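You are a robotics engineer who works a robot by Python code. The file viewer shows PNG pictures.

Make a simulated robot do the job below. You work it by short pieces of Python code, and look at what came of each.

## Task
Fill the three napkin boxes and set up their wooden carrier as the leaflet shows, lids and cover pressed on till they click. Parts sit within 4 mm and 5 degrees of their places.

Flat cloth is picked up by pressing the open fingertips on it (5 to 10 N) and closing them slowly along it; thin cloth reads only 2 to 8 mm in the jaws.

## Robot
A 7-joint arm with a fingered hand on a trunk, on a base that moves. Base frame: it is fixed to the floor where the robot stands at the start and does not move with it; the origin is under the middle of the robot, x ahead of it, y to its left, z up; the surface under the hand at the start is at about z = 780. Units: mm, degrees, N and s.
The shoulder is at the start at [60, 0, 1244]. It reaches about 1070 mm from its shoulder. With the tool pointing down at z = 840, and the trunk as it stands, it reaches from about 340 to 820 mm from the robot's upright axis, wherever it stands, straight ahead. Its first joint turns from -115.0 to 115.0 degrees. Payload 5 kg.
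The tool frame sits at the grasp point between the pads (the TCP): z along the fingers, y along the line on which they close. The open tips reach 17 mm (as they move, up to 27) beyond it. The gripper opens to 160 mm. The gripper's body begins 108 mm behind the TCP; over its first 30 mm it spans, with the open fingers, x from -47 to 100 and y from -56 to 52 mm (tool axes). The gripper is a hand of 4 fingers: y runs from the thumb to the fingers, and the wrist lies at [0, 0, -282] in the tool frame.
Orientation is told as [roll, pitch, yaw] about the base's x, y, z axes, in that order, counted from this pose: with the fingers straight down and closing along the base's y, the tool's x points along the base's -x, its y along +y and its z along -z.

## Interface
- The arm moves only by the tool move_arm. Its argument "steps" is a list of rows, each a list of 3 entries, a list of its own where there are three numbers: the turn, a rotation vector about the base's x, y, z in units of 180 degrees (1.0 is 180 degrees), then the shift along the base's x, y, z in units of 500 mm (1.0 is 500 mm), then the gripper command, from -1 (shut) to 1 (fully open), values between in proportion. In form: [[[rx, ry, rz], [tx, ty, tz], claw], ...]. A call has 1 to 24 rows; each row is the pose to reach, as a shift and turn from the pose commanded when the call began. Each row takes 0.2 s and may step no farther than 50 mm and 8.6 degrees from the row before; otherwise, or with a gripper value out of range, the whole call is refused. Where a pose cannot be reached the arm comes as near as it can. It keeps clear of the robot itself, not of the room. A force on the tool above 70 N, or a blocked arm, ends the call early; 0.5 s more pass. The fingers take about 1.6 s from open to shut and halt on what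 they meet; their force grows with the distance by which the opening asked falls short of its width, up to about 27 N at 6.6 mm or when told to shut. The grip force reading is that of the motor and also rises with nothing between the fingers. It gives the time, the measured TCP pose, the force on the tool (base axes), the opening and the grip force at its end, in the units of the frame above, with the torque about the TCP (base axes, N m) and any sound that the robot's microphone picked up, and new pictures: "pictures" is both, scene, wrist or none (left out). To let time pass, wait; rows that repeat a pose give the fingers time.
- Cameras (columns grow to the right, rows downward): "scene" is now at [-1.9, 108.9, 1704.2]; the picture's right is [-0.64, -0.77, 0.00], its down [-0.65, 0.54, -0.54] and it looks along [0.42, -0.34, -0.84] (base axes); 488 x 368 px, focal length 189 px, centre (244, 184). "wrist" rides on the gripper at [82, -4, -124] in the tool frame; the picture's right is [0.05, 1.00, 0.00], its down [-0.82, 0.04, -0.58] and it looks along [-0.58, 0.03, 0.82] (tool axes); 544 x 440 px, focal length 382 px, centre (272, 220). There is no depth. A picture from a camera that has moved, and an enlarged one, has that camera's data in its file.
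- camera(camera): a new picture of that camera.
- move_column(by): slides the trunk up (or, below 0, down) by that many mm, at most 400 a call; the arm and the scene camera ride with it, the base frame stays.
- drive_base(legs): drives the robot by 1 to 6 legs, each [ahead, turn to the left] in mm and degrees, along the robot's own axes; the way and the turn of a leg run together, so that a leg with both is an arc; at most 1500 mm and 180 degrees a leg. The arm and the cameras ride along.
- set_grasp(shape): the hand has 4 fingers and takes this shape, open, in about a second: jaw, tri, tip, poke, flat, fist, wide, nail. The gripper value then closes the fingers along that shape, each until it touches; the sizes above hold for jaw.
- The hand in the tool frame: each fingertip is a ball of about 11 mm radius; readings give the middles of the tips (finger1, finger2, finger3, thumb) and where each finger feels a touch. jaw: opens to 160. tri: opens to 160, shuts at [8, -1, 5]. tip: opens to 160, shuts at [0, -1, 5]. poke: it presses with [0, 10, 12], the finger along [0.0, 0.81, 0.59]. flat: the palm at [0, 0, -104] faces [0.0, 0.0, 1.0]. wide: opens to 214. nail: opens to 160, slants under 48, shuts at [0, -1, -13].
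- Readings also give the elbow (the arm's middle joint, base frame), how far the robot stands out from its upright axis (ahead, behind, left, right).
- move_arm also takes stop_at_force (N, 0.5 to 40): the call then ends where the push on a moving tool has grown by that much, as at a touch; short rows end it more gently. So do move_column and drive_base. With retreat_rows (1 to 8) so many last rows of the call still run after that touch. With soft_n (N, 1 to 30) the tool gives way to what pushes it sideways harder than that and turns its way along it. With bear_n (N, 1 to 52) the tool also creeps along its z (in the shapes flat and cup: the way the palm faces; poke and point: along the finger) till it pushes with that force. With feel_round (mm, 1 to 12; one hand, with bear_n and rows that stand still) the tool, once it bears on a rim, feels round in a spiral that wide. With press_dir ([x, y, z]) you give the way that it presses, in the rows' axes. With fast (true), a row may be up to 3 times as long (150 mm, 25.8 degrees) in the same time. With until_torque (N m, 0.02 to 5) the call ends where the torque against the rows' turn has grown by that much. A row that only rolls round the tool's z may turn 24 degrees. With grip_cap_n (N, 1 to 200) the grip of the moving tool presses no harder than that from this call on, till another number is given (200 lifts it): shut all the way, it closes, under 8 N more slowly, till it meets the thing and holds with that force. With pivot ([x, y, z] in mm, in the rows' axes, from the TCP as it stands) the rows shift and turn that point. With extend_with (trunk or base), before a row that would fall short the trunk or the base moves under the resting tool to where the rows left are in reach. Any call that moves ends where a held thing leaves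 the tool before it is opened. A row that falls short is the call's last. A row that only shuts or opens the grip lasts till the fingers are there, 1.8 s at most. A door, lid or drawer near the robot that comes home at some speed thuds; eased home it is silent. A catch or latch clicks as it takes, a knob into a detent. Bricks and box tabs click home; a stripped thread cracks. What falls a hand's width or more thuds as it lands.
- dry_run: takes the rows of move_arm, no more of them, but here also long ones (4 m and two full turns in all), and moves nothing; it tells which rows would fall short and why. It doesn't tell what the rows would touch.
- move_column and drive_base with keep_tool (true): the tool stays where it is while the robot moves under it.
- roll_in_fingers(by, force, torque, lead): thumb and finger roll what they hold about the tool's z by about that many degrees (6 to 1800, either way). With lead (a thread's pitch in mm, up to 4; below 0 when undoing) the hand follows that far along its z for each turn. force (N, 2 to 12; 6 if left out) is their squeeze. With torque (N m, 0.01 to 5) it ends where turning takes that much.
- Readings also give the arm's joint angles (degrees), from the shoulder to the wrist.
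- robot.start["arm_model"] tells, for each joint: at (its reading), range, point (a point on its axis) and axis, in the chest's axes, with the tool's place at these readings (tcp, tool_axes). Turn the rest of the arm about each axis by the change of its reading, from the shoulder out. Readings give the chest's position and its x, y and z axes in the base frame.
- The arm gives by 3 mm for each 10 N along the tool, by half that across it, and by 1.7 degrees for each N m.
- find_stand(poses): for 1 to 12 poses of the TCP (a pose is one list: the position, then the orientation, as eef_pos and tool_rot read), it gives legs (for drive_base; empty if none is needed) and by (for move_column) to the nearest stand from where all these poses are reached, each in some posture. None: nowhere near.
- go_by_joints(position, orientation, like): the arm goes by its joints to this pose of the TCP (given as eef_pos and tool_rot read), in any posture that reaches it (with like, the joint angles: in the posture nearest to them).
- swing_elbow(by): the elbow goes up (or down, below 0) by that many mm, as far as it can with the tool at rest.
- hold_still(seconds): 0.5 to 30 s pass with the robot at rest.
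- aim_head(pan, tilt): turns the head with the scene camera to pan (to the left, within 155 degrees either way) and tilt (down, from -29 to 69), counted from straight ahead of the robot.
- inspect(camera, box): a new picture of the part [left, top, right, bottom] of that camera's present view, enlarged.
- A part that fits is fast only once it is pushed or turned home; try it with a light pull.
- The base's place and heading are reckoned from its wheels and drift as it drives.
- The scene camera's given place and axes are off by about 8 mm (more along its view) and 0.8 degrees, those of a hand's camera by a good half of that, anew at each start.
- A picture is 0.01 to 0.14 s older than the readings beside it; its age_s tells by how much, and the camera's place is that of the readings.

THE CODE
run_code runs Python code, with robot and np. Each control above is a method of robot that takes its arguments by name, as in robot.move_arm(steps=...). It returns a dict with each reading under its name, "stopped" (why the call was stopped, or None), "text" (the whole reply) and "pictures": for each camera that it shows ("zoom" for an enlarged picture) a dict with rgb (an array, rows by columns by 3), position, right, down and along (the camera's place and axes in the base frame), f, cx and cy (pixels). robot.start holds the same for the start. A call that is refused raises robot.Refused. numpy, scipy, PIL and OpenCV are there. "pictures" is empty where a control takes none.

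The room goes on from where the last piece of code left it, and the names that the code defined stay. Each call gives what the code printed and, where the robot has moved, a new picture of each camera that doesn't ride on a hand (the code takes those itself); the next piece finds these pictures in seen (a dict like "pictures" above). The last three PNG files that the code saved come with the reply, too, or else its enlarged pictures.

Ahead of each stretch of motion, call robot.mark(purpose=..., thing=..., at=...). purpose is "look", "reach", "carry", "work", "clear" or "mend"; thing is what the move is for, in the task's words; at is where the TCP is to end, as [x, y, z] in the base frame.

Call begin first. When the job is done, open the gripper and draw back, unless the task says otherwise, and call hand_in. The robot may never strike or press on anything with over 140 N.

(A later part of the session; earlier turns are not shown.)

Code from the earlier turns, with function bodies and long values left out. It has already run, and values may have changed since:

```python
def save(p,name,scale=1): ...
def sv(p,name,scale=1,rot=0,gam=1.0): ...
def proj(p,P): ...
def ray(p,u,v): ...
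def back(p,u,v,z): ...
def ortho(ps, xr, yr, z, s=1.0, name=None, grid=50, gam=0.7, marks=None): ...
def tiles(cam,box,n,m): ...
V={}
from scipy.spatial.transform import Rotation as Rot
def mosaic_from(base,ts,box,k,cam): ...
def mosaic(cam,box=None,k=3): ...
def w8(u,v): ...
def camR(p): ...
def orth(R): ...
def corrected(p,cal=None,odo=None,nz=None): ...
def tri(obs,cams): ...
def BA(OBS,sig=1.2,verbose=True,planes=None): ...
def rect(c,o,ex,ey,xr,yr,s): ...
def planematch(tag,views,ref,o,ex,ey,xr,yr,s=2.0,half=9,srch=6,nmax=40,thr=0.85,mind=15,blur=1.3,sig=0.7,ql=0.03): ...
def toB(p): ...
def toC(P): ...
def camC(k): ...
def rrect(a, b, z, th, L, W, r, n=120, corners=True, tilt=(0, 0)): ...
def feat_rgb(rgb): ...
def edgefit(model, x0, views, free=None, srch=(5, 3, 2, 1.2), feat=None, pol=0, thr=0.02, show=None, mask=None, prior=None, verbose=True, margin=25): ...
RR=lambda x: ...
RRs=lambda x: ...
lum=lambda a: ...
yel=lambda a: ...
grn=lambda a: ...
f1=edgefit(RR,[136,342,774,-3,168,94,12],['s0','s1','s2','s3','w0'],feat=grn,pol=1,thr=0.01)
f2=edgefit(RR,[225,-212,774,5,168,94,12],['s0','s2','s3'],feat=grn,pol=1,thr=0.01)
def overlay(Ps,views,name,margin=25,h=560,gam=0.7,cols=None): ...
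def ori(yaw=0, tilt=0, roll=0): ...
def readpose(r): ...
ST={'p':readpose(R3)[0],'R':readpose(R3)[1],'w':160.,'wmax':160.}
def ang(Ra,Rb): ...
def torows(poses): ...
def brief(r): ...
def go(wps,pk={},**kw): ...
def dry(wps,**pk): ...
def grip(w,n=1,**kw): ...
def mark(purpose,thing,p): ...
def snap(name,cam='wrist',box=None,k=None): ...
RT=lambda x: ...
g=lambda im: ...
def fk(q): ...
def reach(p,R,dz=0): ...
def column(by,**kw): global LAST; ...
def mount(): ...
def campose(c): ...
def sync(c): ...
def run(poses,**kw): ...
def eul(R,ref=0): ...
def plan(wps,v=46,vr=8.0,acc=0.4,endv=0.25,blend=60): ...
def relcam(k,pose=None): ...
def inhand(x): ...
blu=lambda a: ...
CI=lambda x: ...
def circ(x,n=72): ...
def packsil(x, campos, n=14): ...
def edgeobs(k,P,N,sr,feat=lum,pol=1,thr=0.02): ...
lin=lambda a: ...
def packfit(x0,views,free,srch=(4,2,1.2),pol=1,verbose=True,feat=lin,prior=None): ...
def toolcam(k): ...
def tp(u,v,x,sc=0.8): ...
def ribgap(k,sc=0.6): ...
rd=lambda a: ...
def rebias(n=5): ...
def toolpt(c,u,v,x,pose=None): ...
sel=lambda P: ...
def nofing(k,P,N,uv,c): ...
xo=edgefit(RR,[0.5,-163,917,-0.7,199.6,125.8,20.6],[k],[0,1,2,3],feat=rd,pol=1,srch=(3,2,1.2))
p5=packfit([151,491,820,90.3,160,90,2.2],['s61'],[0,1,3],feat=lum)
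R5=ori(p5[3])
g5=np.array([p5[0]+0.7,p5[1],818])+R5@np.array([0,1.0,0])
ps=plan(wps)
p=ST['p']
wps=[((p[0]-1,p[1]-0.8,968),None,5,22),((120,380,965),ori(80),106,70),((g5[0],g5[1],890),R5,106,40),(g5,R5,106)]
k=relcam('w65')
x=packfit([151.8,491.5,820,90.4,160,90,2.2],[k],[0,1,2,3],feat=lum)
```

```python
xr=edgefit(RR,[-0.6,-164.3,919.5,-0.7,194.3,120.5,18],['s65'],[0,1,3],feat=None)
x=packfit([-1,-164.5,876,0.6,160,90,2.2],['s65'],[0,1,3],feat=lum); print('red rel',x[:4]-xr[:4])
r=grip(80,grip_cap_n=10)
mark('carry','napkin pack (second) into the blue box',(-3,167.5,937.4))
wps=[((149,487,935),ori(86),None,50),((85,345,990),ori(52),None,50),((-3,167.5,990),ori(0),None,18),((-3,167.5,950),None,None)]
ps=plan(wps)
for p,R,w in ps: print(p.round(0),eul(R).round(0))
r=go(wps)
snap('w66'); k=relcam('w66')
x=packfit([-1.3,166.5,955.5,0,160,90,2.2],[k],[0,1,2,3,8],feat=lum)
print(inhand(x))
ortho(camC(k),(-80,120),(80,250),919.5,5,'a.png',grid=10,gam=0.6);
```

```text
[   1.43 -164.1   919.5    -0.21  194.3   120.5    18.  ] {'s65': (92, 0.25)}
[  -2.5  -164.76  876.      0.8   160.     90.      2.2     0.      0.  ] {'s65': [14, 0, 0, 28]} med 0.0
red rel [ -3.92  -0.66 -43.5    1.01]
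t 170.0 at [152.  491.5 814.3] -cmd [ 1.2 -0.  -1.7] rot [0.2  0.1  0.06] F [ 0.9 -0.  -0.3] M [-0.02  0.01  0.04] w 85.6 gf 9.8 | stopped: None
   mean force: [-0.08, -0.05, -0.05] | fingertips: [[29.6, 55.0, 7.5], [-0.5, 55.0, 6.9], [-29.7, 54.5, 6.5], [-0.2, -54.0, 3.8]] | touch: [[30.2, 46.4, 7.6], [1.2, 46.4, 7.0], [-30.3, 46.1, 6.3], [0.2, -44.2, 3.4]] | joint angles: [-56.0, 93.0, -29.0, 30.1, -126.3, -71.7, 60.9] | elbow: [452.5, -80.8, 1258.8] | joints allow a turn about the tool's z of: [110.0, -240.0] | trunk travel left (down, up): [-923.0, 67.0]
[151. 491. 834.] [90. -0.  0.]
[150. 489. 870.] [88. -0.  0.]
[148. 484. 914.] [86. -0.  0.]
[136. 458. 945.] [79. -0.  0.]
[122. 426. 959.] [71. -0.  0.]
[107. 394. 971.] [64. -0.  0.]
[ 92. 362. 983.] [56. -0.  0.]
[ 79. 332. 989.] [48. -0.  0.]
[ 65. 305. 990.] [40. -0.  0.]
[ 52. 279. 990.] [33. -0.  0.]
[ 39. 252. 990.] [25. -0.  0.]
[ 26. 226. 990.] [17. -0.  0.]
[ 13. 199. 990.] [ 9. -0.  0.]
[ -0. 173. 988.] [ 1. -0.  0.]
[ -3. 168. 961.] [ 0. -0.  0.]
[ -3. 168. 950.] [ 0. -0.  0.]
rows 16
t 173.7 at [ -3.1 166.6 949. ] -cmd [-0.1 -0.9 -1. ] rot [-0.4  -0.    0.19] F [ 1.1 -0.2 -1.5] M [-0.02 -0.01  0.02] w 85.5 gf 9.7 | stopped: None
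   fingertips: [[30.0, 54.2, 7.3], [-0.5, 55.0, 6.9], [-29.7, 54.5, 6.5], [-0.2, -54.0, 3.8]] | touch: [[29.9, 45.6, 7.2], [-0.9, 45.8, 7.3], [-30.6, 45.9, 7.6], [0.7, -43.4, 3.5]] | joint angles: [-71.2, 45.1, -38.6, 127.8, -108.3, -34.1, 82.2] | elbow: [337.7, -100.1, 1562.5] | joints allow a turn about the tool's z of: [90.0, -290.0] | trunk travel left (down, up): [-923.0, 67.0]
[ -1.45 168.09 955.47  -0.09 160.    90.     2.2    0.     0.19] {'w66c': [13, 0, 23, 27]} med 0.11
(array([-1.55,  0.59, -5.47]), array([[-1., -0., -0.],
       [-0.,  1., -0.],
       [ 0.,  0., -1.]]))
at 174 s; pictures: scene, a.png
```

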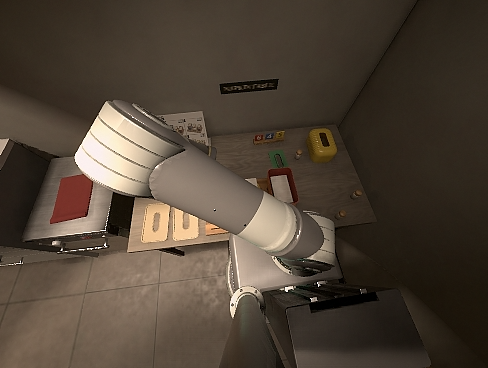

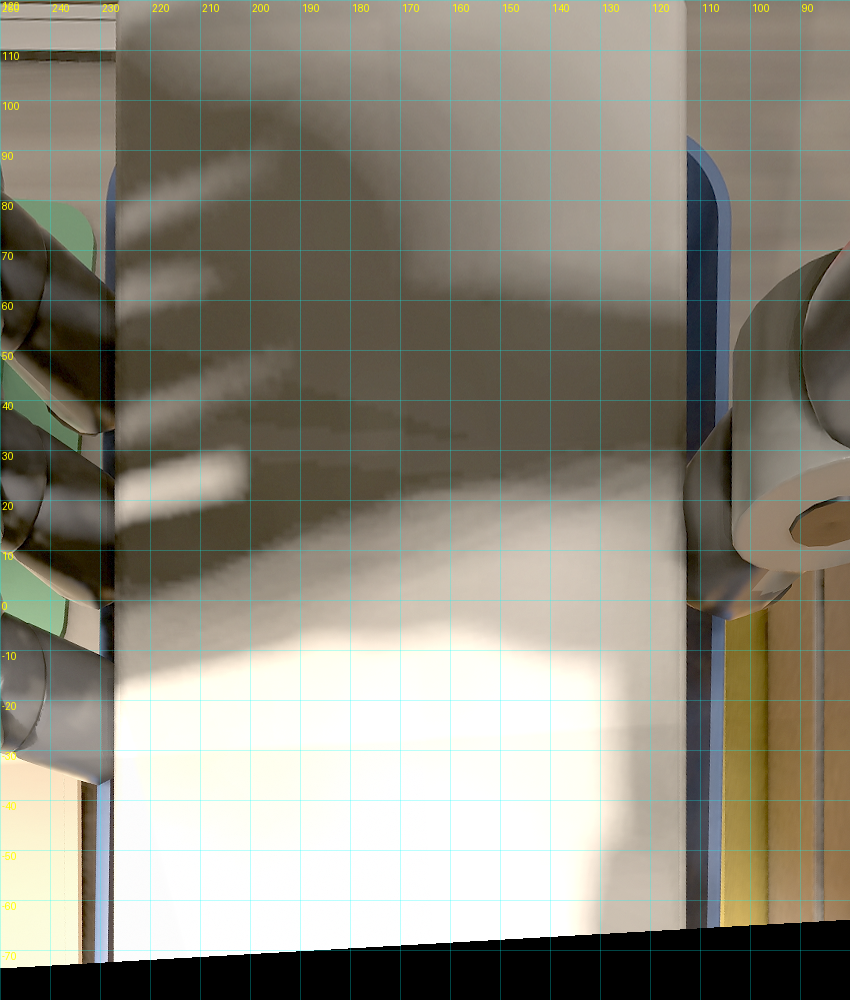

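```python
r=run([((-1.5,168.1,944),ori(-0.4),80),((-1.5,168.1,938.6),ori(-0.4),80),((-1.5,168.1,938.6),ori(-0.4),80)],grip_cap_n=3,stop_at_force=4)
mark('clear','napkin pack in the blue box',(-1.5,168.1,938.6))
r=grip(91)
snap('w67'); k=relcam('w67')
xo=edgefit(RR,[-1,167.5,920,-0.7,199.6,125.8,20.6],[k],[0,1,2,3],feat=blu,pol=1,mask=nofing,srch=(3,2,1.2))
x=packfit([-1,167,876.6,-0.4,160,90,2.2],[k],[0,1,2,3],feat=lum,srch=(6,3,2,1.2))
print('rel',x[:4]-xo[:4])
overlay([packsil(x,camC(k)['position'])[0],RR(xo)[0]],[k],'a.png',h=900,margin=400)
```

```text
t 174.6 at [ -1.7 168.1 937.6] -cmd [-0.2 -0.  -1. ] rot [-0.4   0.    0.09] F [-1.   0.3 -0.7] M [0.01 0.02 0.01] w 87.0 gf 3.2 | stopped: None
   fingertips: [[30.2, 55.4, 7.2], [-0.5, 55.0, 6.9], [-29.7, 54.5, 6.5], [0.6, -54.5, 4.2]] | touch: [[30.1, 45.3, 7.9], [0.1, 44.9, 7.6], [-30.2, 45.3, 7.3], [0.7, -45.1, 4.6]] | joint angles: [-69.9, 46.6, -37.1, 127.0, -106.7, -33.3, 81.2] | elbow: [344.6, -96.8, 1555.9] | joints allow a turn about the tool's z of: [90.0, -290.0] | trunk travel left (down, up): [-923.0, 67.0]
t 175.3 at [ -1.9 168.1 938. ] -cmd [-0.4  0.  -0.6] rot [-0.2   0.    0.09] F [ 0.3  0.4 -0.1] M [-0.03 -0.01 -0.02] w 90.7 gf 0.0 | stopped: None
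   mean force: [-0.04, -0.21, -0.42] | fingertips: [[29.4, 55.1, 6.7], [-0.3, 56.1, 7.1], [-29.7, 56.5, 6.1], [-0.3, -57.2, 4.8]] | joint angles: [-69.9, 46.6, -37.1, 127.0, -106.7, -33.3, 81.1] | elbow: [344.6, -95.6, 1557.6] | joints allow a turn about the tool's z of: [90.0, -290.0] | trunk travel left (down, up): [-923.0, 67.0]
[ -1.65 166.87 918.38  -0.74 199.6  125.8   20.6 ] {'w67c': (53, 0.27)}
[ -0.67 167.34 875.37  -0.24 160.    90.     2.2    0.     0.  ] {'w67c': [14, 0, 18, 25]} med 0.12
rel [  0.98   0.48 -43.01   0.5 ]
at 175 s; pictures: scene, a.png
```

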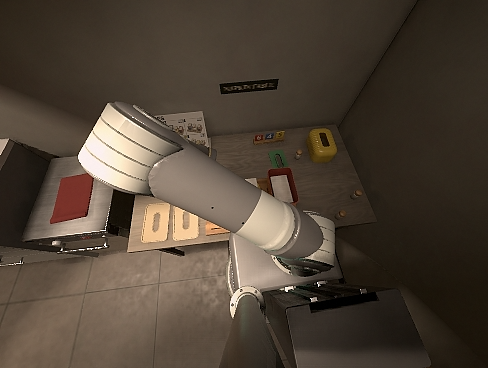

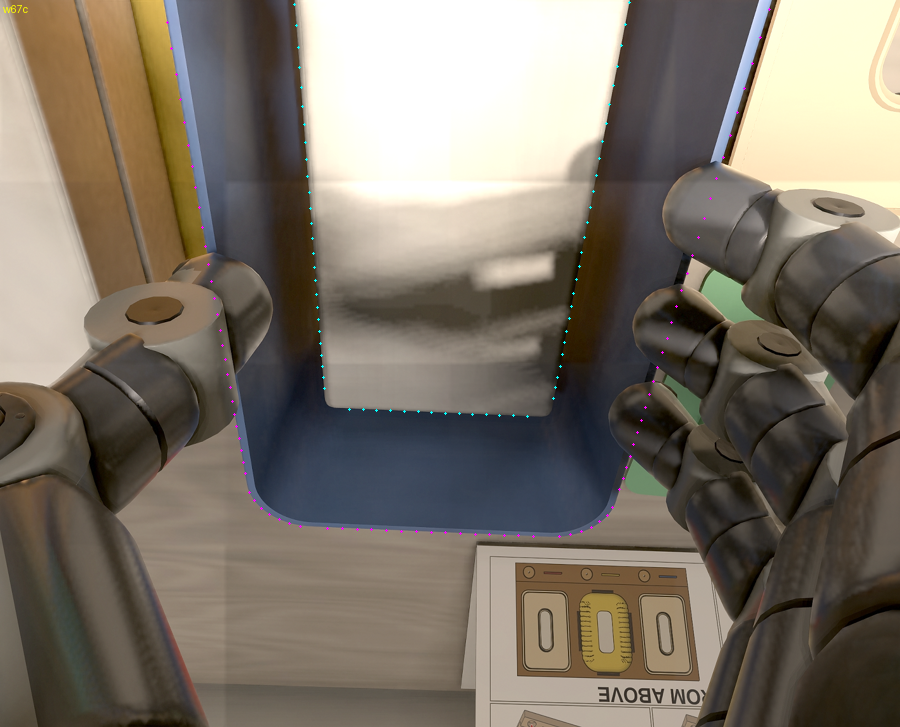

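```python
print(f1,f2)
Rf=ori(85.8); gf=np.array([133.4,340.0,850])+Rf@np.array([0,1.0,0])
mark('reach','green follower (for the blue box)',(gf[0],gf[1],803))
wps=[((10,185,962),ori(6),96,30),((112,318,962),ori(72),120,40),((gf[0],gf[1],890),Rf,126,30),(gf,Rf,126)]
ps=plan(wps)
for p,R,w in ps: print(p.round(0),eul(R).round(0),round(w))
r=go(wps)
snap('w68'); k=relcam('w68')
sv(V['w68'],'a.png',1,gam=0.7)
```

```text
[133.38 340.03 783.71  -4.22 167.54  94.93  14.95] [ 222.31 -210.7   784.52    5.45  167.84   94.85   15.5 ]
[  4. 176. 949.] [ 3. -0.  0.] 93
[ 14. 191. 961.] [ 9. -0.  0.] 97
[ 26. 206. 962.] [16. -0.  0.] 100
[ 38. 222. 962.] [24. -0.  0.] 103
[ 50. 237. 962.] [32. -0.  0.] 105
[ 62. 253. 962.] [40. -0.  0.] 108
[ 74. 268. 962.] [47. -0.  0.] 111
[ 86. 284. 962.] [55. -0.  0.] 114
[ 97. 299. 962.] [63. -0.  0.] 117
[109. 314. 957.] [70. -0.  0.] 119
[121. 327. 931.] [78. -0.  0.] 123
[130. 338. 890.] [84. -0.  0.] 125
[132. 340. 861.] [86. -0.  0.] 126
[132. 340. 850.] [86. -0.  0.] 126
rows 14
t 178.7 at [132.6 339.2 848.2] -cmd [ 0.2 -0.9 -1.8] rot [ 0.29 -0.12  0.19] F [1.  0.4 0.2] M [ 0.02 -0.01 -0.01] w 122.7 gf 0.0 | stopped: None
   fingertips: [[30.5, 72.9, 6.2], [0.3, 72.2, 6.0], [-29.9, 73.1, 6.3], [0.0, -75.2, 4.1]] | joint angles: [-58.0, 69.5, -25.8, 80.5, -127.7, -45.5, 32.7] | elbow: [433.9, -79.5, 1414.4] | joints allow a turn about the tool's z of: [140.0, -220.0] | trunk travel left (down, up): [-923.0, 67.0]
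at 179 s; pictures: scene, a.png
```

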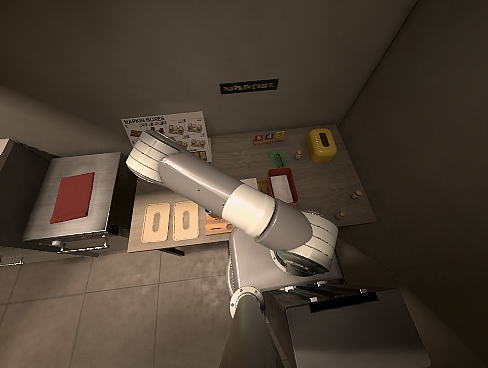

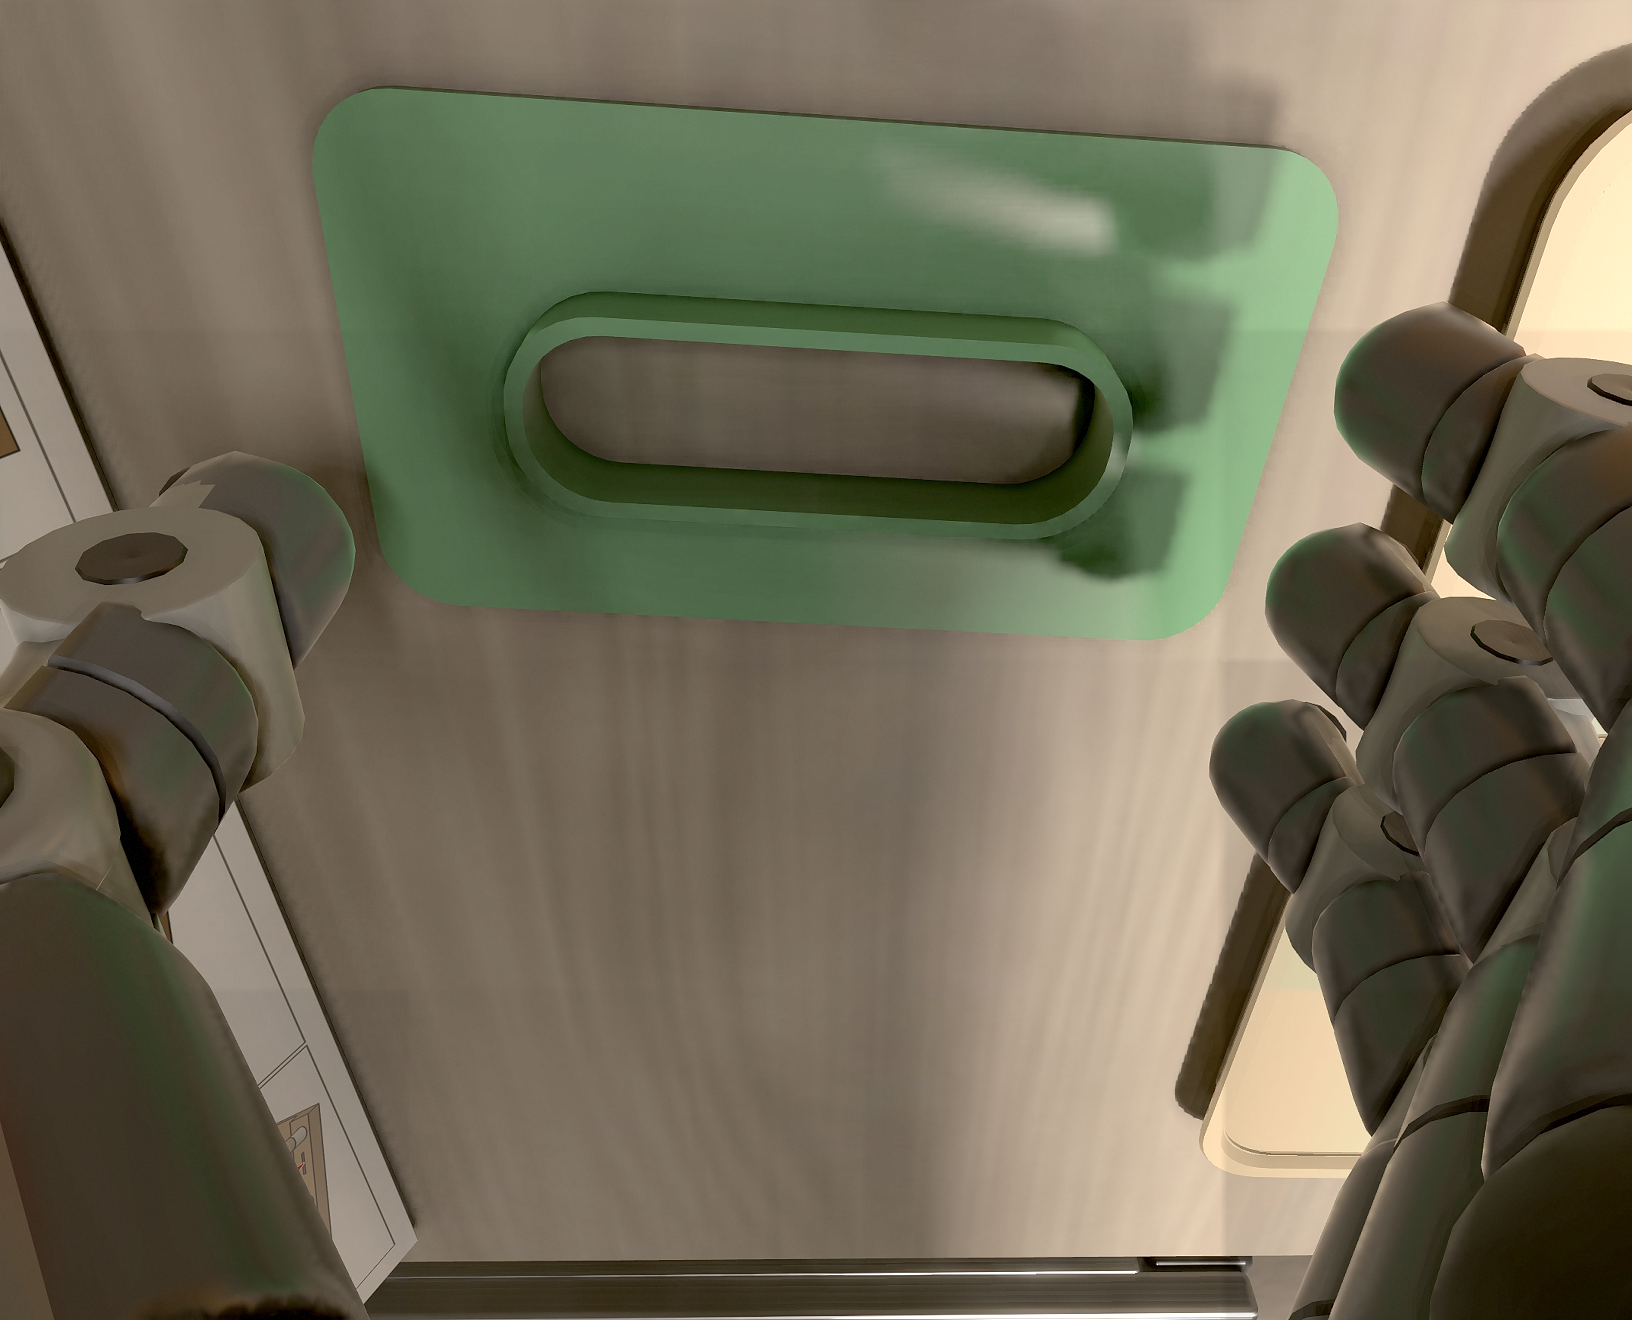

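```python
xf=edgefit(RR,[133.4,340,785.5,-4.2,167.6,94.9,15],[k],[0,1,3,4,5,6],feat=grn,pol=1,srch=(3,2,1.2))
# collar top, inner edge: solve its height so that it is concentric with the plate
for zc in (796,799,802,805):
    c=camC(k); q=np.array([back(c,u,v,zc) for u,v in [(504,412),(1132,430),(820,329),(820,531),(524,412),(1114,430),(820,348),(820,514)]])
    Rz=Rot.from_euler('z',xf[3],degrees=True).as_matrix(); print(zc,((q-xf[:3])@Rz)[:,:2].round(1).tolist())
q=np.array([back(c,u,v,785.5) for u,v in [(820,304)]]); print(((q-xf[:3])@Rz).round(1))
q=np.array([back(c,u,v,782) for u,v in [(820,473)]]); print(((q-xf[:3])@Rz).round(1))
r=robot.inspect(camera='wrist',box=[150,80,270,190]); sv(r['pictures']['zoom'],'a.png',2,gam=0.7)
```

```text
[132.38 340.38 785.5   -4.51 166.64  94.76  14.8 ] {'w68c': (118, 0.03)}
796 [[53.9, 0.5], [-53.7, -2.8], [1.1, -17.2], [-1.3, 20.2], [50.5, 0.3], [-50.6, -2.6], [0.9, -14.0], [-1.1, 16.7]]
799 [[53.2, -0.8], [-52.7, -4.1], [1.2, -18.2], [-1.2, 18.5], [49.8, -1.0], [-49.7, -3.9], [1.0, -15.1], [-1.0, 15.1]]
802 [[52.4, -2.2], [-51.8, -5.4], [1.3, -19.3], [-1.1, 16.9], [49.1, -2.4], [-48.8, -5.2], [1.1, -16.2], [-0.8, 13.5]]
805 [[51.6, -3.5], [-50.8, -6.7], [1.4, -20.3], [-0.9, 15.2], [48.4, -3.7], [-47.8, -6.5], [1.2, -17.3], [-0.7, 11.9]]
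[[  1.1 -17.9   0. ]]
[[-1.1 15.4 -3.5]]
at 179 s; pictures: a.png
```

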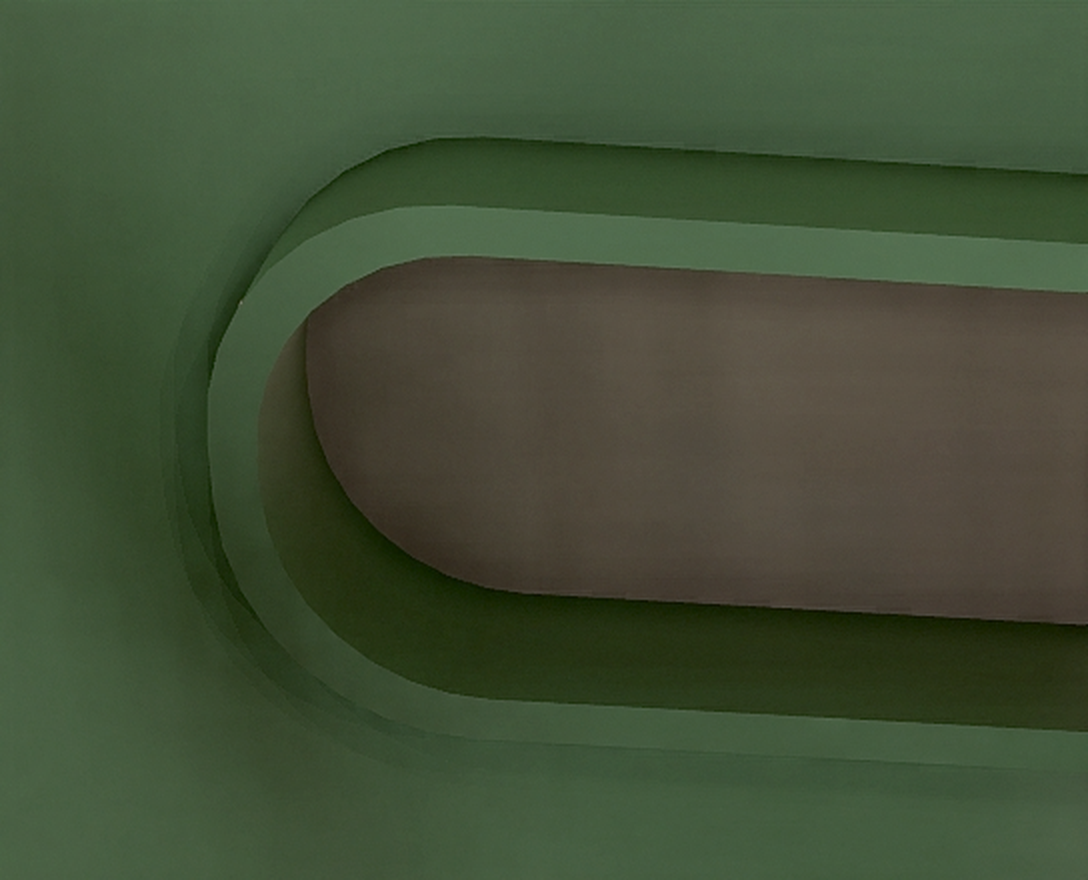

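```python
Rf=ori(85.4); gf=np.array([132.6,340.4,850])+Rf@np.array([0,0.8,0])
P=lambda z:(np.array([gf[0],gf[1],z]),Rf,118)
r=run([P(835),P(812),P(807)])
r=run([P(804),P(802.5),P(801.3),P(800.2),P(799),P(798)],stop_at_force=1.5)
snap('w69'); k=relcam('w69')
sv(V['w69'],'a.png',1,gam=0.7)
```

```text
t 179.7 at [131.7 341.6 806.8] -cmd [-0.1  1.2 -0.2] rot [ 0.28 -0.22  0.09] F [-0.4  0.8  0. ] M [0.01 0.02 0.  ] w 119.7 gf 0.1 | stopped: None
   fingertips: [[29.4, 70.0, 5.0], [0.3, 69.9, 5.7], [-29.7, 70.2, 5.6], [0.4, -70.4, 3.9]] | joint angles: [-57.2, 74.6, -25.0, 77.0, -126.5, -43.5, 32.2] | elbow: [443.7, -77.8, 1381.8] | joints allow a turn about the tool's z of: [140.0, -220.0] | trunk travel left (down, up): [-923.0, 67.0]
t 181.1 at [131.6 340.2 800.3] -cmd [-0.2 -0.3  0. ] rot [ 0.2  -0.02  0.09] F [0.9 0.5 0.7] M [-0.05  0.13 -0.01] w 118.0 gf 0.0 | stopped: stopped in row 5: the force on the tool changed by as much as was asked; the commanded pose now lies on the row's line, as far along as the tool got
   fingertips: [[29.4, 70.0, 5.0], [0.3, 69.9, 5.7], [-29.7, 70.2, 5.6], [-0.6, -71.2, 4.5]] | touch: [[32.4, 74.4, 16.9], -, -, -] | joint angles: [-57.1, 75.4, -24.9, 76.3, -126.4, -43.6, 32.3] | elbow: [446.4, -79.0, 1375.0] | joints allow a turn about the tool's z of: [140.0, -220.0] | trunk travel left (down, up): [-923.0, 67.0] | stopped in row 5: the force on the tool changed by as much as was asked; the commanded pose now lies on the row's line, as far along as the tool got
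at 181 s; pictures: scene, a.png
```

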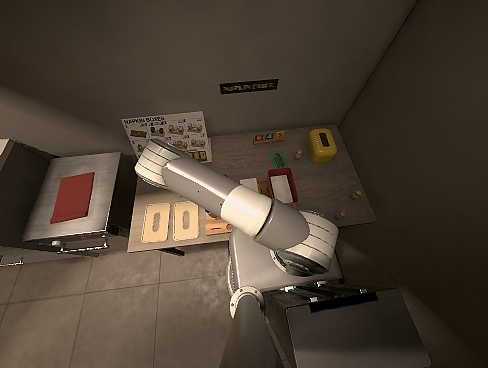

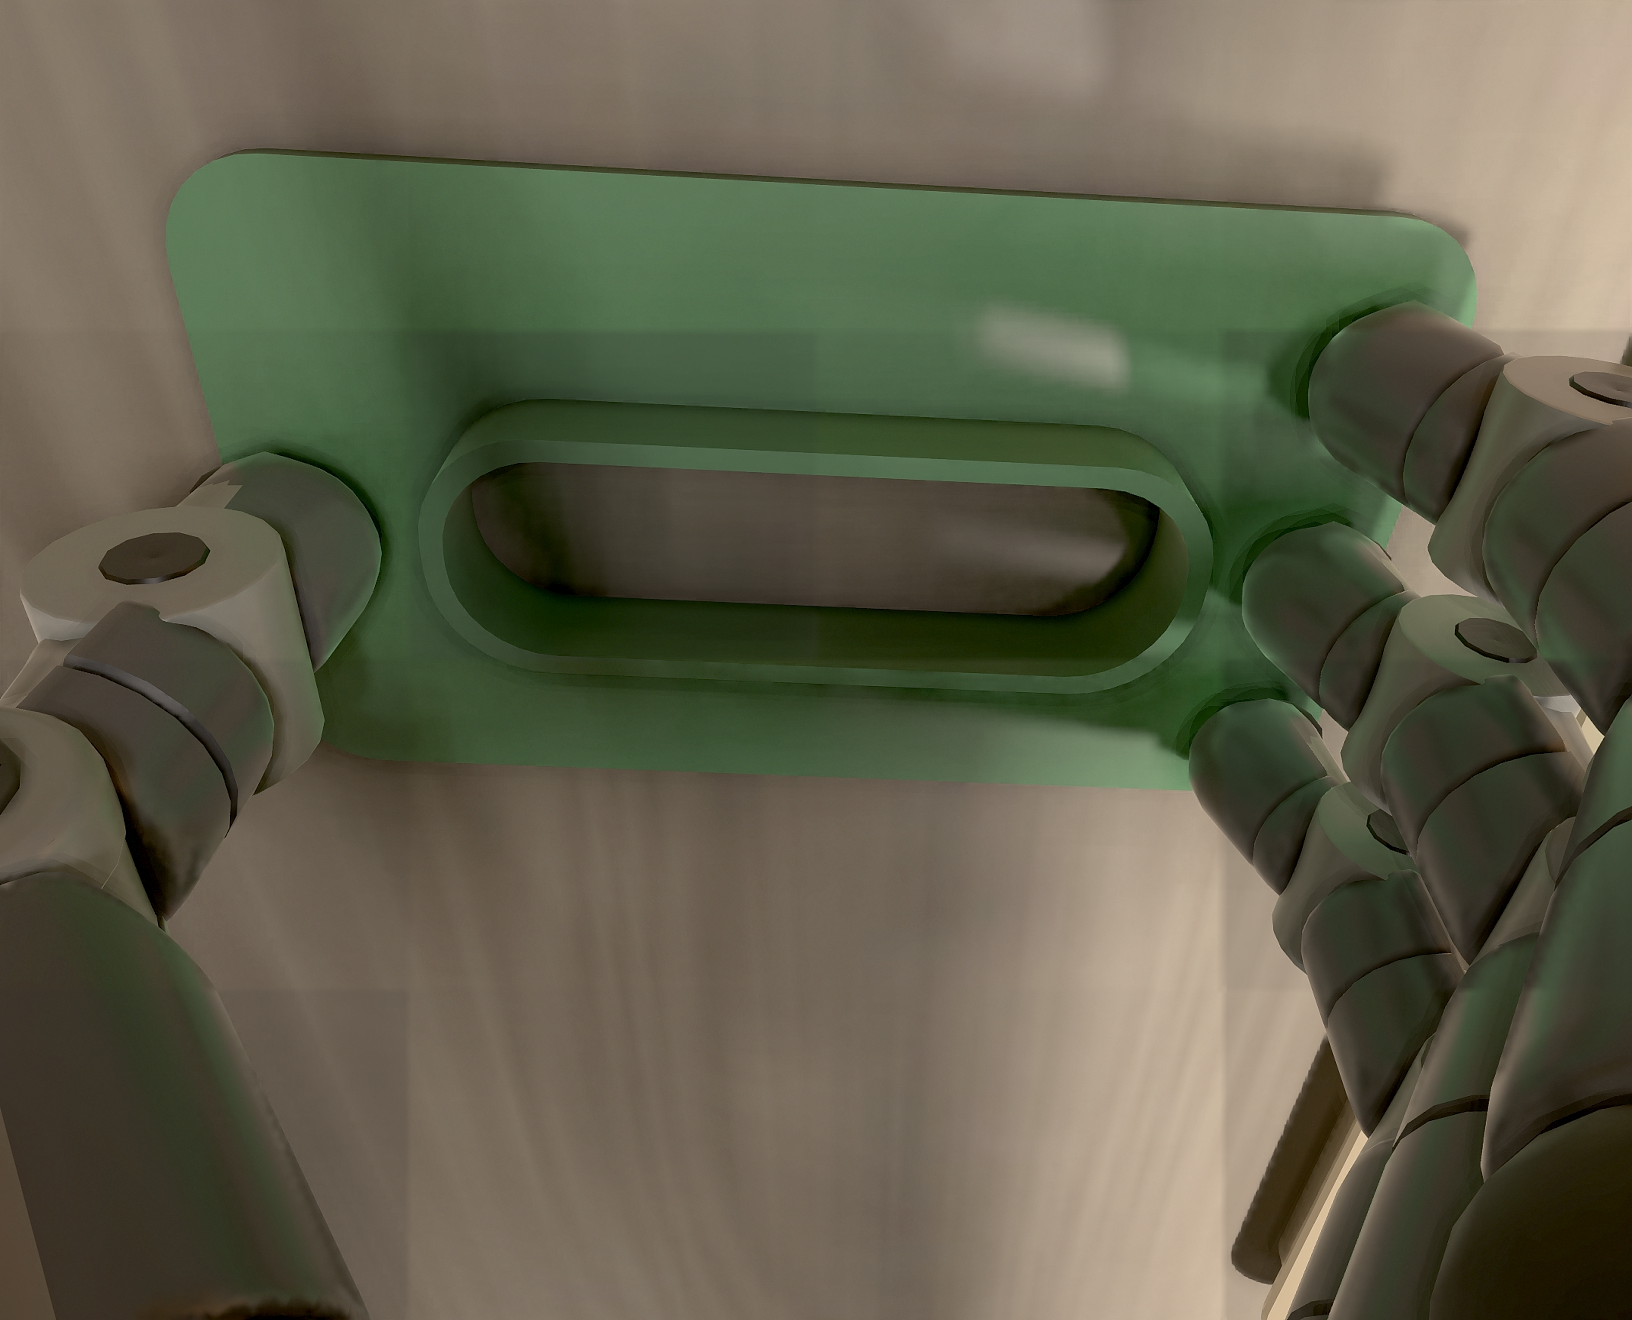

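```python
p=ST['p']+[0,0,0.7]
r=run([(p,ST['R'],112),(p,ST['R'],98)],grip_cap_n=6)
snap('w70'); k=relcam('w70')
def nof(k,P,N,uv,c):
    return ~(((uv[:,0]<450)&(uv[:,1]>430))|((uv[:,0]>1130)&(uv[:,1]>280)))
xf=edgefit(RR,[132.4,340.4,783.5,-4.5,166.64,94.76,14.8],[k],[0,1,2,3],feat=grn,pol=1,srch=(3,2,1.2),mask=nof)
print(inhand(xf)); overlay([RR(xf)[0]],[k],'a.png',h=900,margin=400)
```

```text
t 182.2 at [132.4 339.9 802.4] -cmd [ 0.6 -0.6  1.4] rot [ 0.29 -0.12  0.09] F [ 0.4 -0.5  0.4] M [-0.07  0.05 -0.03] w 103.7 gf 3.2 | stopped: None
   fingertips: [[29.3, 61.3, 5.9], [-0.2, 61.7, 5.9], [-30.2, 60.8, 5.3], [-0.3, -66.1, 4.7]] | touch: [[35.0, 64.0, 17.9], [0.6, 51.8, 6.1], -, [0.5, -53.4, 5.9]] | joint angles: [-57.1, 75.2, -24.9, 76.6, -126.4, -43.2, 32.0] | elbow: [447.6, -73.3, 1378.3] | joints allow a turn about the tool's z of: [140.0, -220.0] | trunk travel left (down, up): [-923.0, 67.0]
[133.33 340.15 784.27  -4.29 166.64  94.76  14.8 ] {'w70c': (73, 0.04)}
(array([ 0.19, -1.55, 16.72]), array([[-0.01, -1.  ,  0.  ],
       [-1.  ,  0.01,  0.  ],
       [ 0.  ,  0.  , -1.  ]]))
at 182 s; pictures: scene, a.png
```

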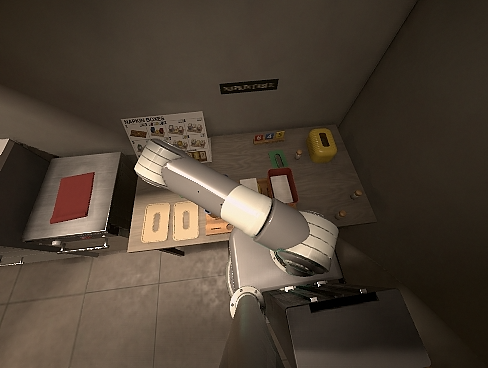

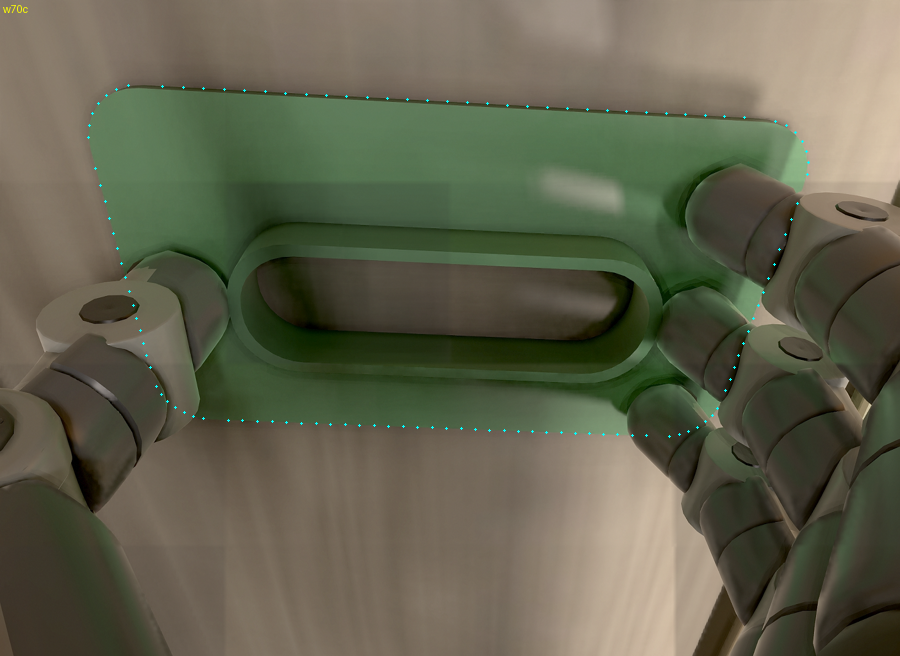

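```python
mark('carry','green follower into the blue box',(-2,165.4,896))
p=ST['p'].copy()
r=run([(p+[0,0,1],ST['R'],98),(p+[0,0,6],ST['R'],98),(p+[0,0,15],ST['R'],98)])
snap('w71'); k=relcam('w71')
xf=edgefit(RT,[133.3,340.2,799.3,-4.3,166.64,94.76,14.8,0,0],[k],[0,1,2,3,7,8],feat=grn,pol=1,srch=(3,2,1.2),mask=nof)
print(inhand(xf)); overlay([RT(xf)[0]],[k],'a.png',h=900,margin=400)
```

```text
t 183.3 at [130.2 340.1 816.3] -cmd [-1.6 -0.4  0.3] rot [ 0.29 -0.12  0.09] F [-0.1 -0.6 -0.6] M [ 0.   -0.02  0.  ] w 96.1 gf 1.1 | stopped: None
   fingertips: [[29.8, 54.4, 6.0], [0.0, 61.3, 6.6], [-29.7, 55.8, 7.0], [0.7, -64.1, 4.4]] | touch: [-, [-0.2, 52.6, 6.3], -, [-0.1, -52.2, 5.5]] | joint angles: [-57.7, 73.2, -25.3, 78.3, -126.4, -43.8, 32.0] | elbow: [441.4, -77.5, 1391.2] | joints allow a turn about the tool's z of: [140.0, -220.0] | trunk travel left (down, up): [-923.0, 67.0]
[132.54 340.31 798.53  -4.28 166.64  94.76  14.8    0.21   0.02] {'w71c': (72, 0.11)}
(array([ 0.09, -0.74, 17.47]), array([[-0.01, -1.  ,  0.  ],
       [-1.  ,  0.01, -0.  ],
       [ 0.  , -0.  , -1.  ]]))
at 183 s; pictures: scene, a.png
```

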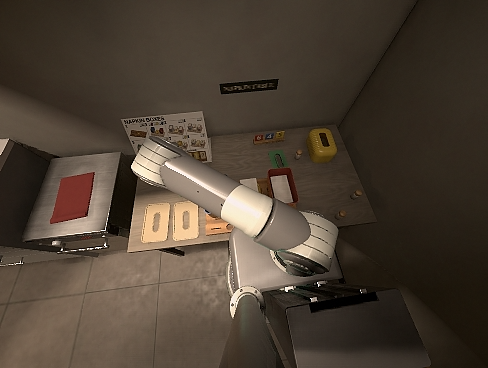

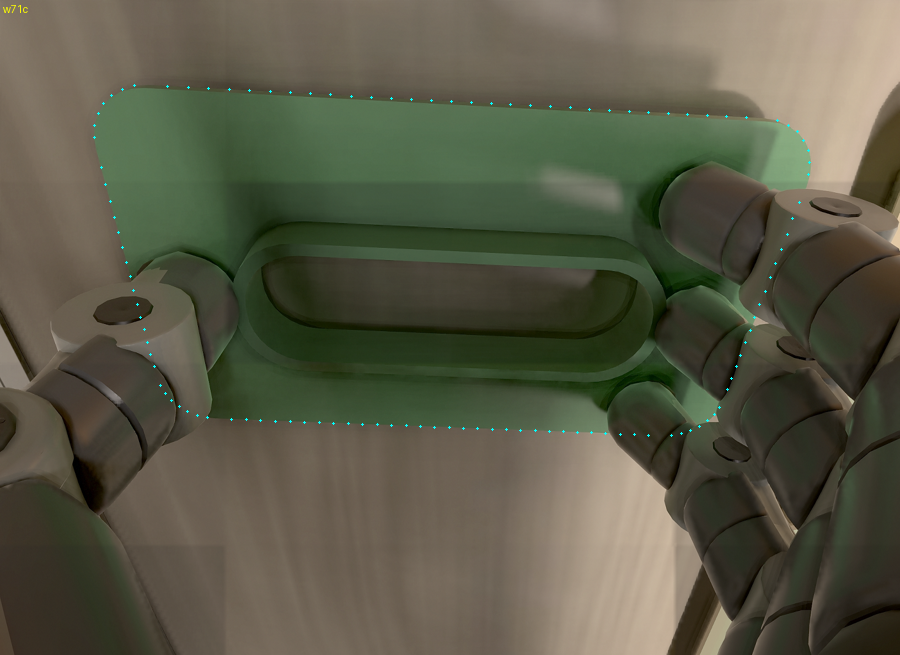

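```python
r=grip(90,grip_cap_n=6)
print(r['touch'] if 'touch' in r else '')
snap('w72'); k=relcam('w72')
xf=edgefit(RT,[132.5,340.3,798.5,-4.3,166.64,94.76,14.8,0,0],[k],[0,1,2,3,7,8],feat=grn,pol=1,srch=(3,2,1.2),mask=nof)
o,Ro=inhand(xf); print(o)
if r['gripper_force']>1.0 and abs(o[2]-17.5)<1.5:
    Rt=ori(89.4)
    wps=[((130,338,915),None,None,45),((90,290,965),None,None,45),((-2.2,166.3,965),Rt,None,18),((-2.2,166.3,915),None,None)]
    ps=plan(wps,v=40,acc=0.3)
    for p,R,w in ps: print(p.round(0),eul(R).round(0),round(w))
```

```text
t 184.0 at [130.3 340.1 816.1] -cmd [-1.5 -0.4  0.1] rot [ 0.29 -0.12  0.09] F [ 0.5 -0.2 -0.9] M [-0.02 -0.02  0.06] w 93.5 gf 5.9 | stopped: None
   mean force: [0.11, 0.1, -0.29] | fingertips: [[30.2, 53.1, 5.9], [0.0, 61.3, 6.6], [-29.7, 53.3, 6.0], [-0.1, -63.1, 4.1]] | touch: [-, [0.3, 52.5, 5.5], -, [0.2, -52.4, 5.6]] | joint angles: [-57.7, 73.3, -25.3, 78.2, -126.4, -43.8, 32.1] | elbow: [441.4, -77.5, 1391.2] | joints allow a turn about the tool's z of: [140.0, -220.0] | trunk travel left (down, up): [-923.0, 67.0]
[None, [0.3, 52.5, 5.5], None, [0.2, -52.4, 5.6]]
[131.56 340.58 799.13  -4.8  166.64  94.76  14.8    0.25  -0.61] {'w72c': (70, 0.3)}
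[-0.1   0.25 16.87]
[132. 340. 828.] [85. -0.  0.] 90
[131. 340. 851.] [85. -0.  0.] 90
[130. 338. 886.] [85. -0.  0.] 90
[121. 327. 922.] [85. -0.  0.] 90
[103. 305. 948.] [85. -0.  0.] 90
[ 80. 277. 962.] [86. -0.  0.] 90
[ 57. 246. 965.] [87. -0.  0.] 90
[ 34. 214. 965.] [88. -0.  0.] 90
[ 10. 183. 965.] [89. -0.  0.] 90
[ -2. 166. 946.] [89. -0.  0.] 90
[ -2. 166. 925.] [89. -0.  0.] 90
[ -2. 166. 915.] [89. -0.  0.] 90
at 184 s; pictures: scene, 1694_zoom.png, 1695_zoom.png, 1696_zoom.png
```

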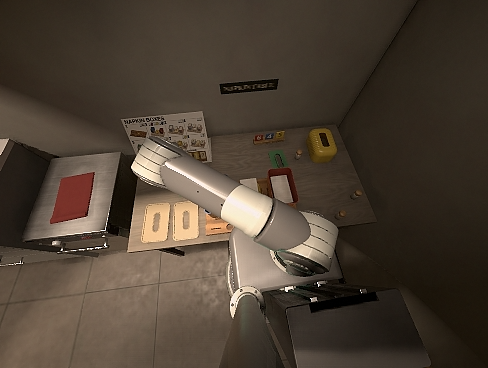

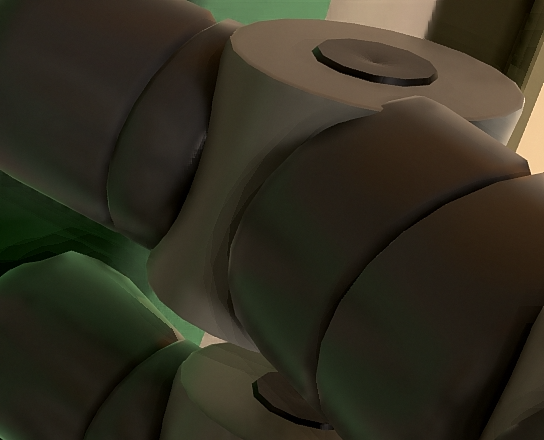

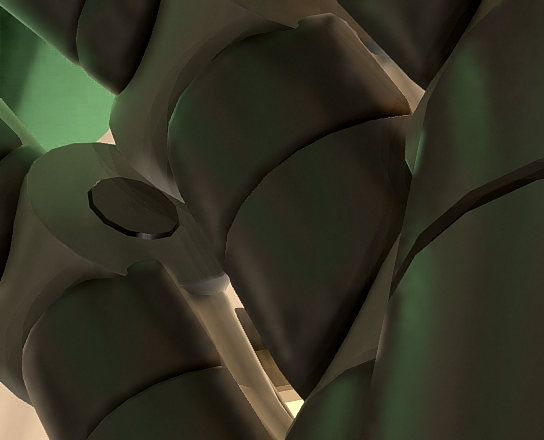

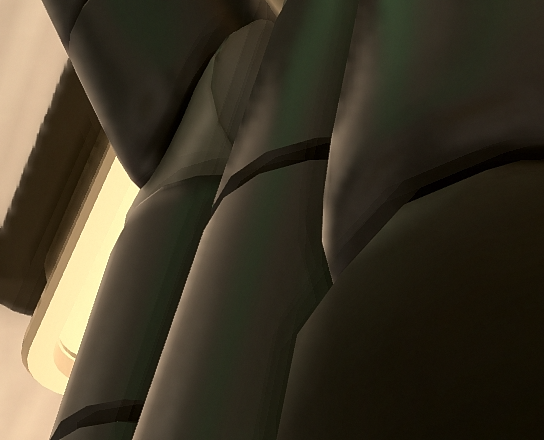

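```python
wps=[((130,338,915),None,None,45),((90,290,965),None,None,45),((-2.2,166.3,965),Rt,None,14),((-2.2,166.3,944),None,None)]
r=go(wps,pk=dict(v=40,acc=0.3))
snap('w73'); k=relcam('w73')
xf=edgefit(RT,[-2.4,166.3,927,-0.8,166.64,94.76,14.8,0,0],[k],[0,1,2,3,7,8],feat=grn,pol=1,srch=(3,2,1.2),mask=nof)
print(inhand(xf))
xo=edgefit(RR,[-1.9,166,919.5,-0.7,199.6,125.8,20.6],[k],[0,1,2,3],feat=blu,pol=1,mask=nof,srch=(3,2,1.2))
overlay([RT(xf)[0],RR(xo)[0]],[k],'a.png',h=900,margin=400)
```

```text
rows 12
t 186.9 at [ -2.8 166.2 944.6] -cmd [-0.6 -0.1  0.6] rot [ 0.1  -0.3   0.09] F [-1.2  0.3 -0.6] M [-0.   -0.04  0.02] w 93.1 gf 6.1 | stopped: None
   fingertips: [[30.2, 53.1, 5.9], [0.0, 61.3, 6.6], [-29.7, 53.3, 6.0], [-0.1, -63.1, 4.1]] | touch: [-, [0.1, 53.1, 5.7], -, [-0.4, -52.5, 6.3]] | joint angles: [-57.6, 40.3, -23.7, 127.9, -125.8, -23.5, 1.0] | elbow: [367.7, -151.3, 1586.2] | joints allow a turn about the tool's z of: [180.0, -200.0] | trunk travel left (down, up): [-923.0, 67.0]
[ -2.39 166.36 927.38  -0.64 166.64  94.76  14.8    0.16  -0.26] {'w73c': (70, 0.38)}
(array([-0.06,  0.19, 16.62]), array([[ 0., -1.,  0.],
       [-1., -0.,  0.],
       [-0., -0., -1.]]))
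[ -2.   165.96 917.32  -0.86 199.6  125.8   20.6 ] {'w73c': (64, 0.38)}
at 187 s; pictures: scene, a.png
```

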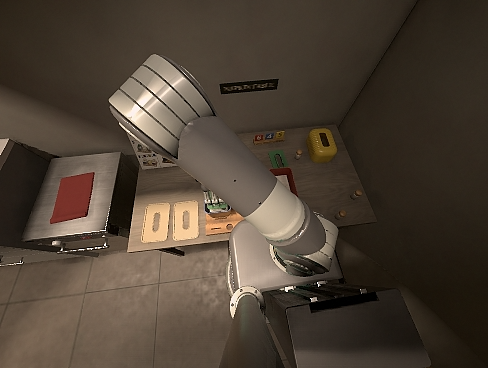

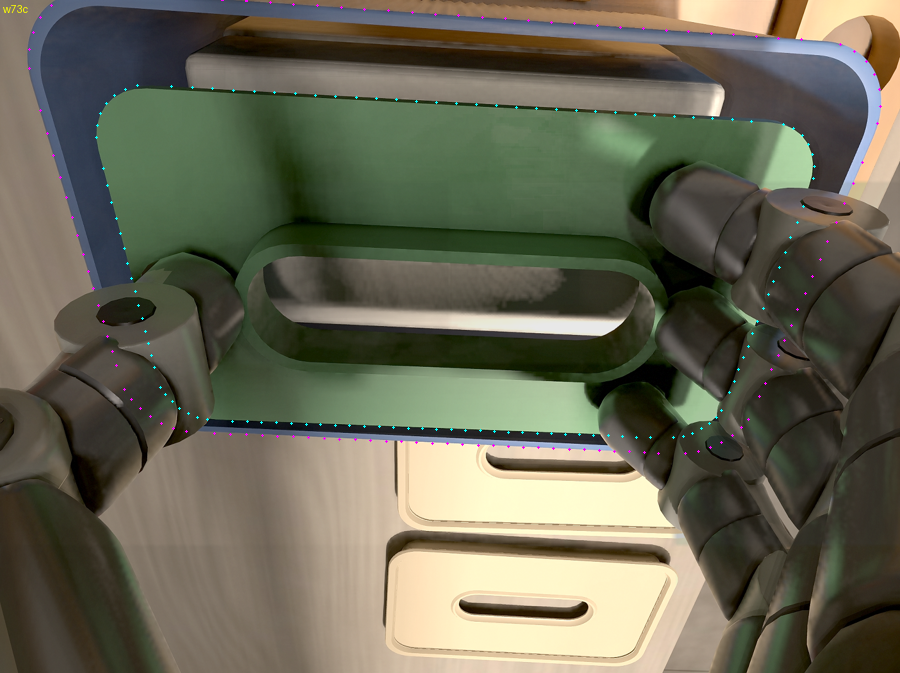

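```python
P=lambda z:(np.array([-1.2,165.7,z]),ori(89.6),90)
r=run([P(934),P(916),P(905)],stop_at_force=None) if False else run([P(934),P(916),P(904)])
r=run([P(900),P(898),P(896.5),P(895),P(893.5),P(892)],stop_at_force=1.5)
snap('w74'); k=relcam('w74')
xf=edgefit(RT,[-1.4,165.8,ST['p'][2]-17,-0.4,166.64,94.76,14.8,0,0],[k],[0,1,2,3,7,8],feat=grn,pol=1,srch=(3,2,1.2),mask=nof)
print(inhand(xf))
overlay([RT(xf)[0],rrect(-1.9,165.4,919.5,-0.8,199.6,125.8,20.6)[0]],[k],'a.png',h=900,margin=400)
```

```text
t 187.8 at [ -0.9 165.1 905. ] -cmd [ 0.3 -0.6  1. ] rot [-0.   -0.3  -0.21] F [ 0.9 -0.2 -0.9] M [0.02 0.   0.02] w 93.1 gf 6.3 | stopped: None
   fingertips: [[30.2, 53.1, 5.9], [0.0, 61.3, 6.6], [-29.7, 53.3, 6.0], [-0.1, -63.1, 4.1]] | touch: [-, [0.9, 53.5, 5.7], -, [0.0, -52.9, 5.8]] | joint angles: [-52.3, 45.5, -17.8, 126.0, -122.3, -18.2, -5.5] | elbow: [400.5, -150.7, 1559.6] | joints allow a turn about the tool's z of: [190.0, -200.0] | trunk travel left (down, up): [-923.0, 67.0]
t 189.3 at [ -2.7 163.8 896.5] -cmd [0. 0. 0.] rot [ 0.1  -0.2  -0.11] F [-0.5  0.4  2. ] M [-0.01  0.1   0.01] w 93.1 gf 6.0 | stopped: stopped in row 5: the force on the tool changed by as much as was asked; the commanded pose now lies on the row's line, as far along as the tool got
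   fingertips: [[30.2, 53.1, 5.9], [0.0, 61.3, 6.6], [-29.7, 53.3, 6.0], [-0.1, -63.1, 4.1]] | touch: [[32.7, 55.1, 18.8], [-0.5, 52.9, 5.6], [-29.9, 55.3, 18.7], [-0.4, -53.5, 6.1]] | joint angles: [-51.2, 46.5, -16.6, 125.6, -121.7, -17.2, -6.8] | elbow: [409.6, -151.8, 1553.0] | joints allow a turn about the tool's z of: [190.0, -200.0] | trunk travel left (down, up): [-922.0, 68.0] | stopped in row 5: the force on the tool changed by as much as was asked; the commanded pose now lies on the row's line, as far along as the tool got
[ -2.7  164.07 879.85  -0.14 166.64  94.76  14.8   -0.34   0.15] {'w74c': (71, 0.25)}
(array([-0.32,  0.05, 16.65]), array([[-0.  , -1.  , -0.01],
       [-1.  ,  0.  , -0.  ],
       [ 0.  ,  0.01, -1.  ]]))
at 189 s; pictures: scene, a.png
```

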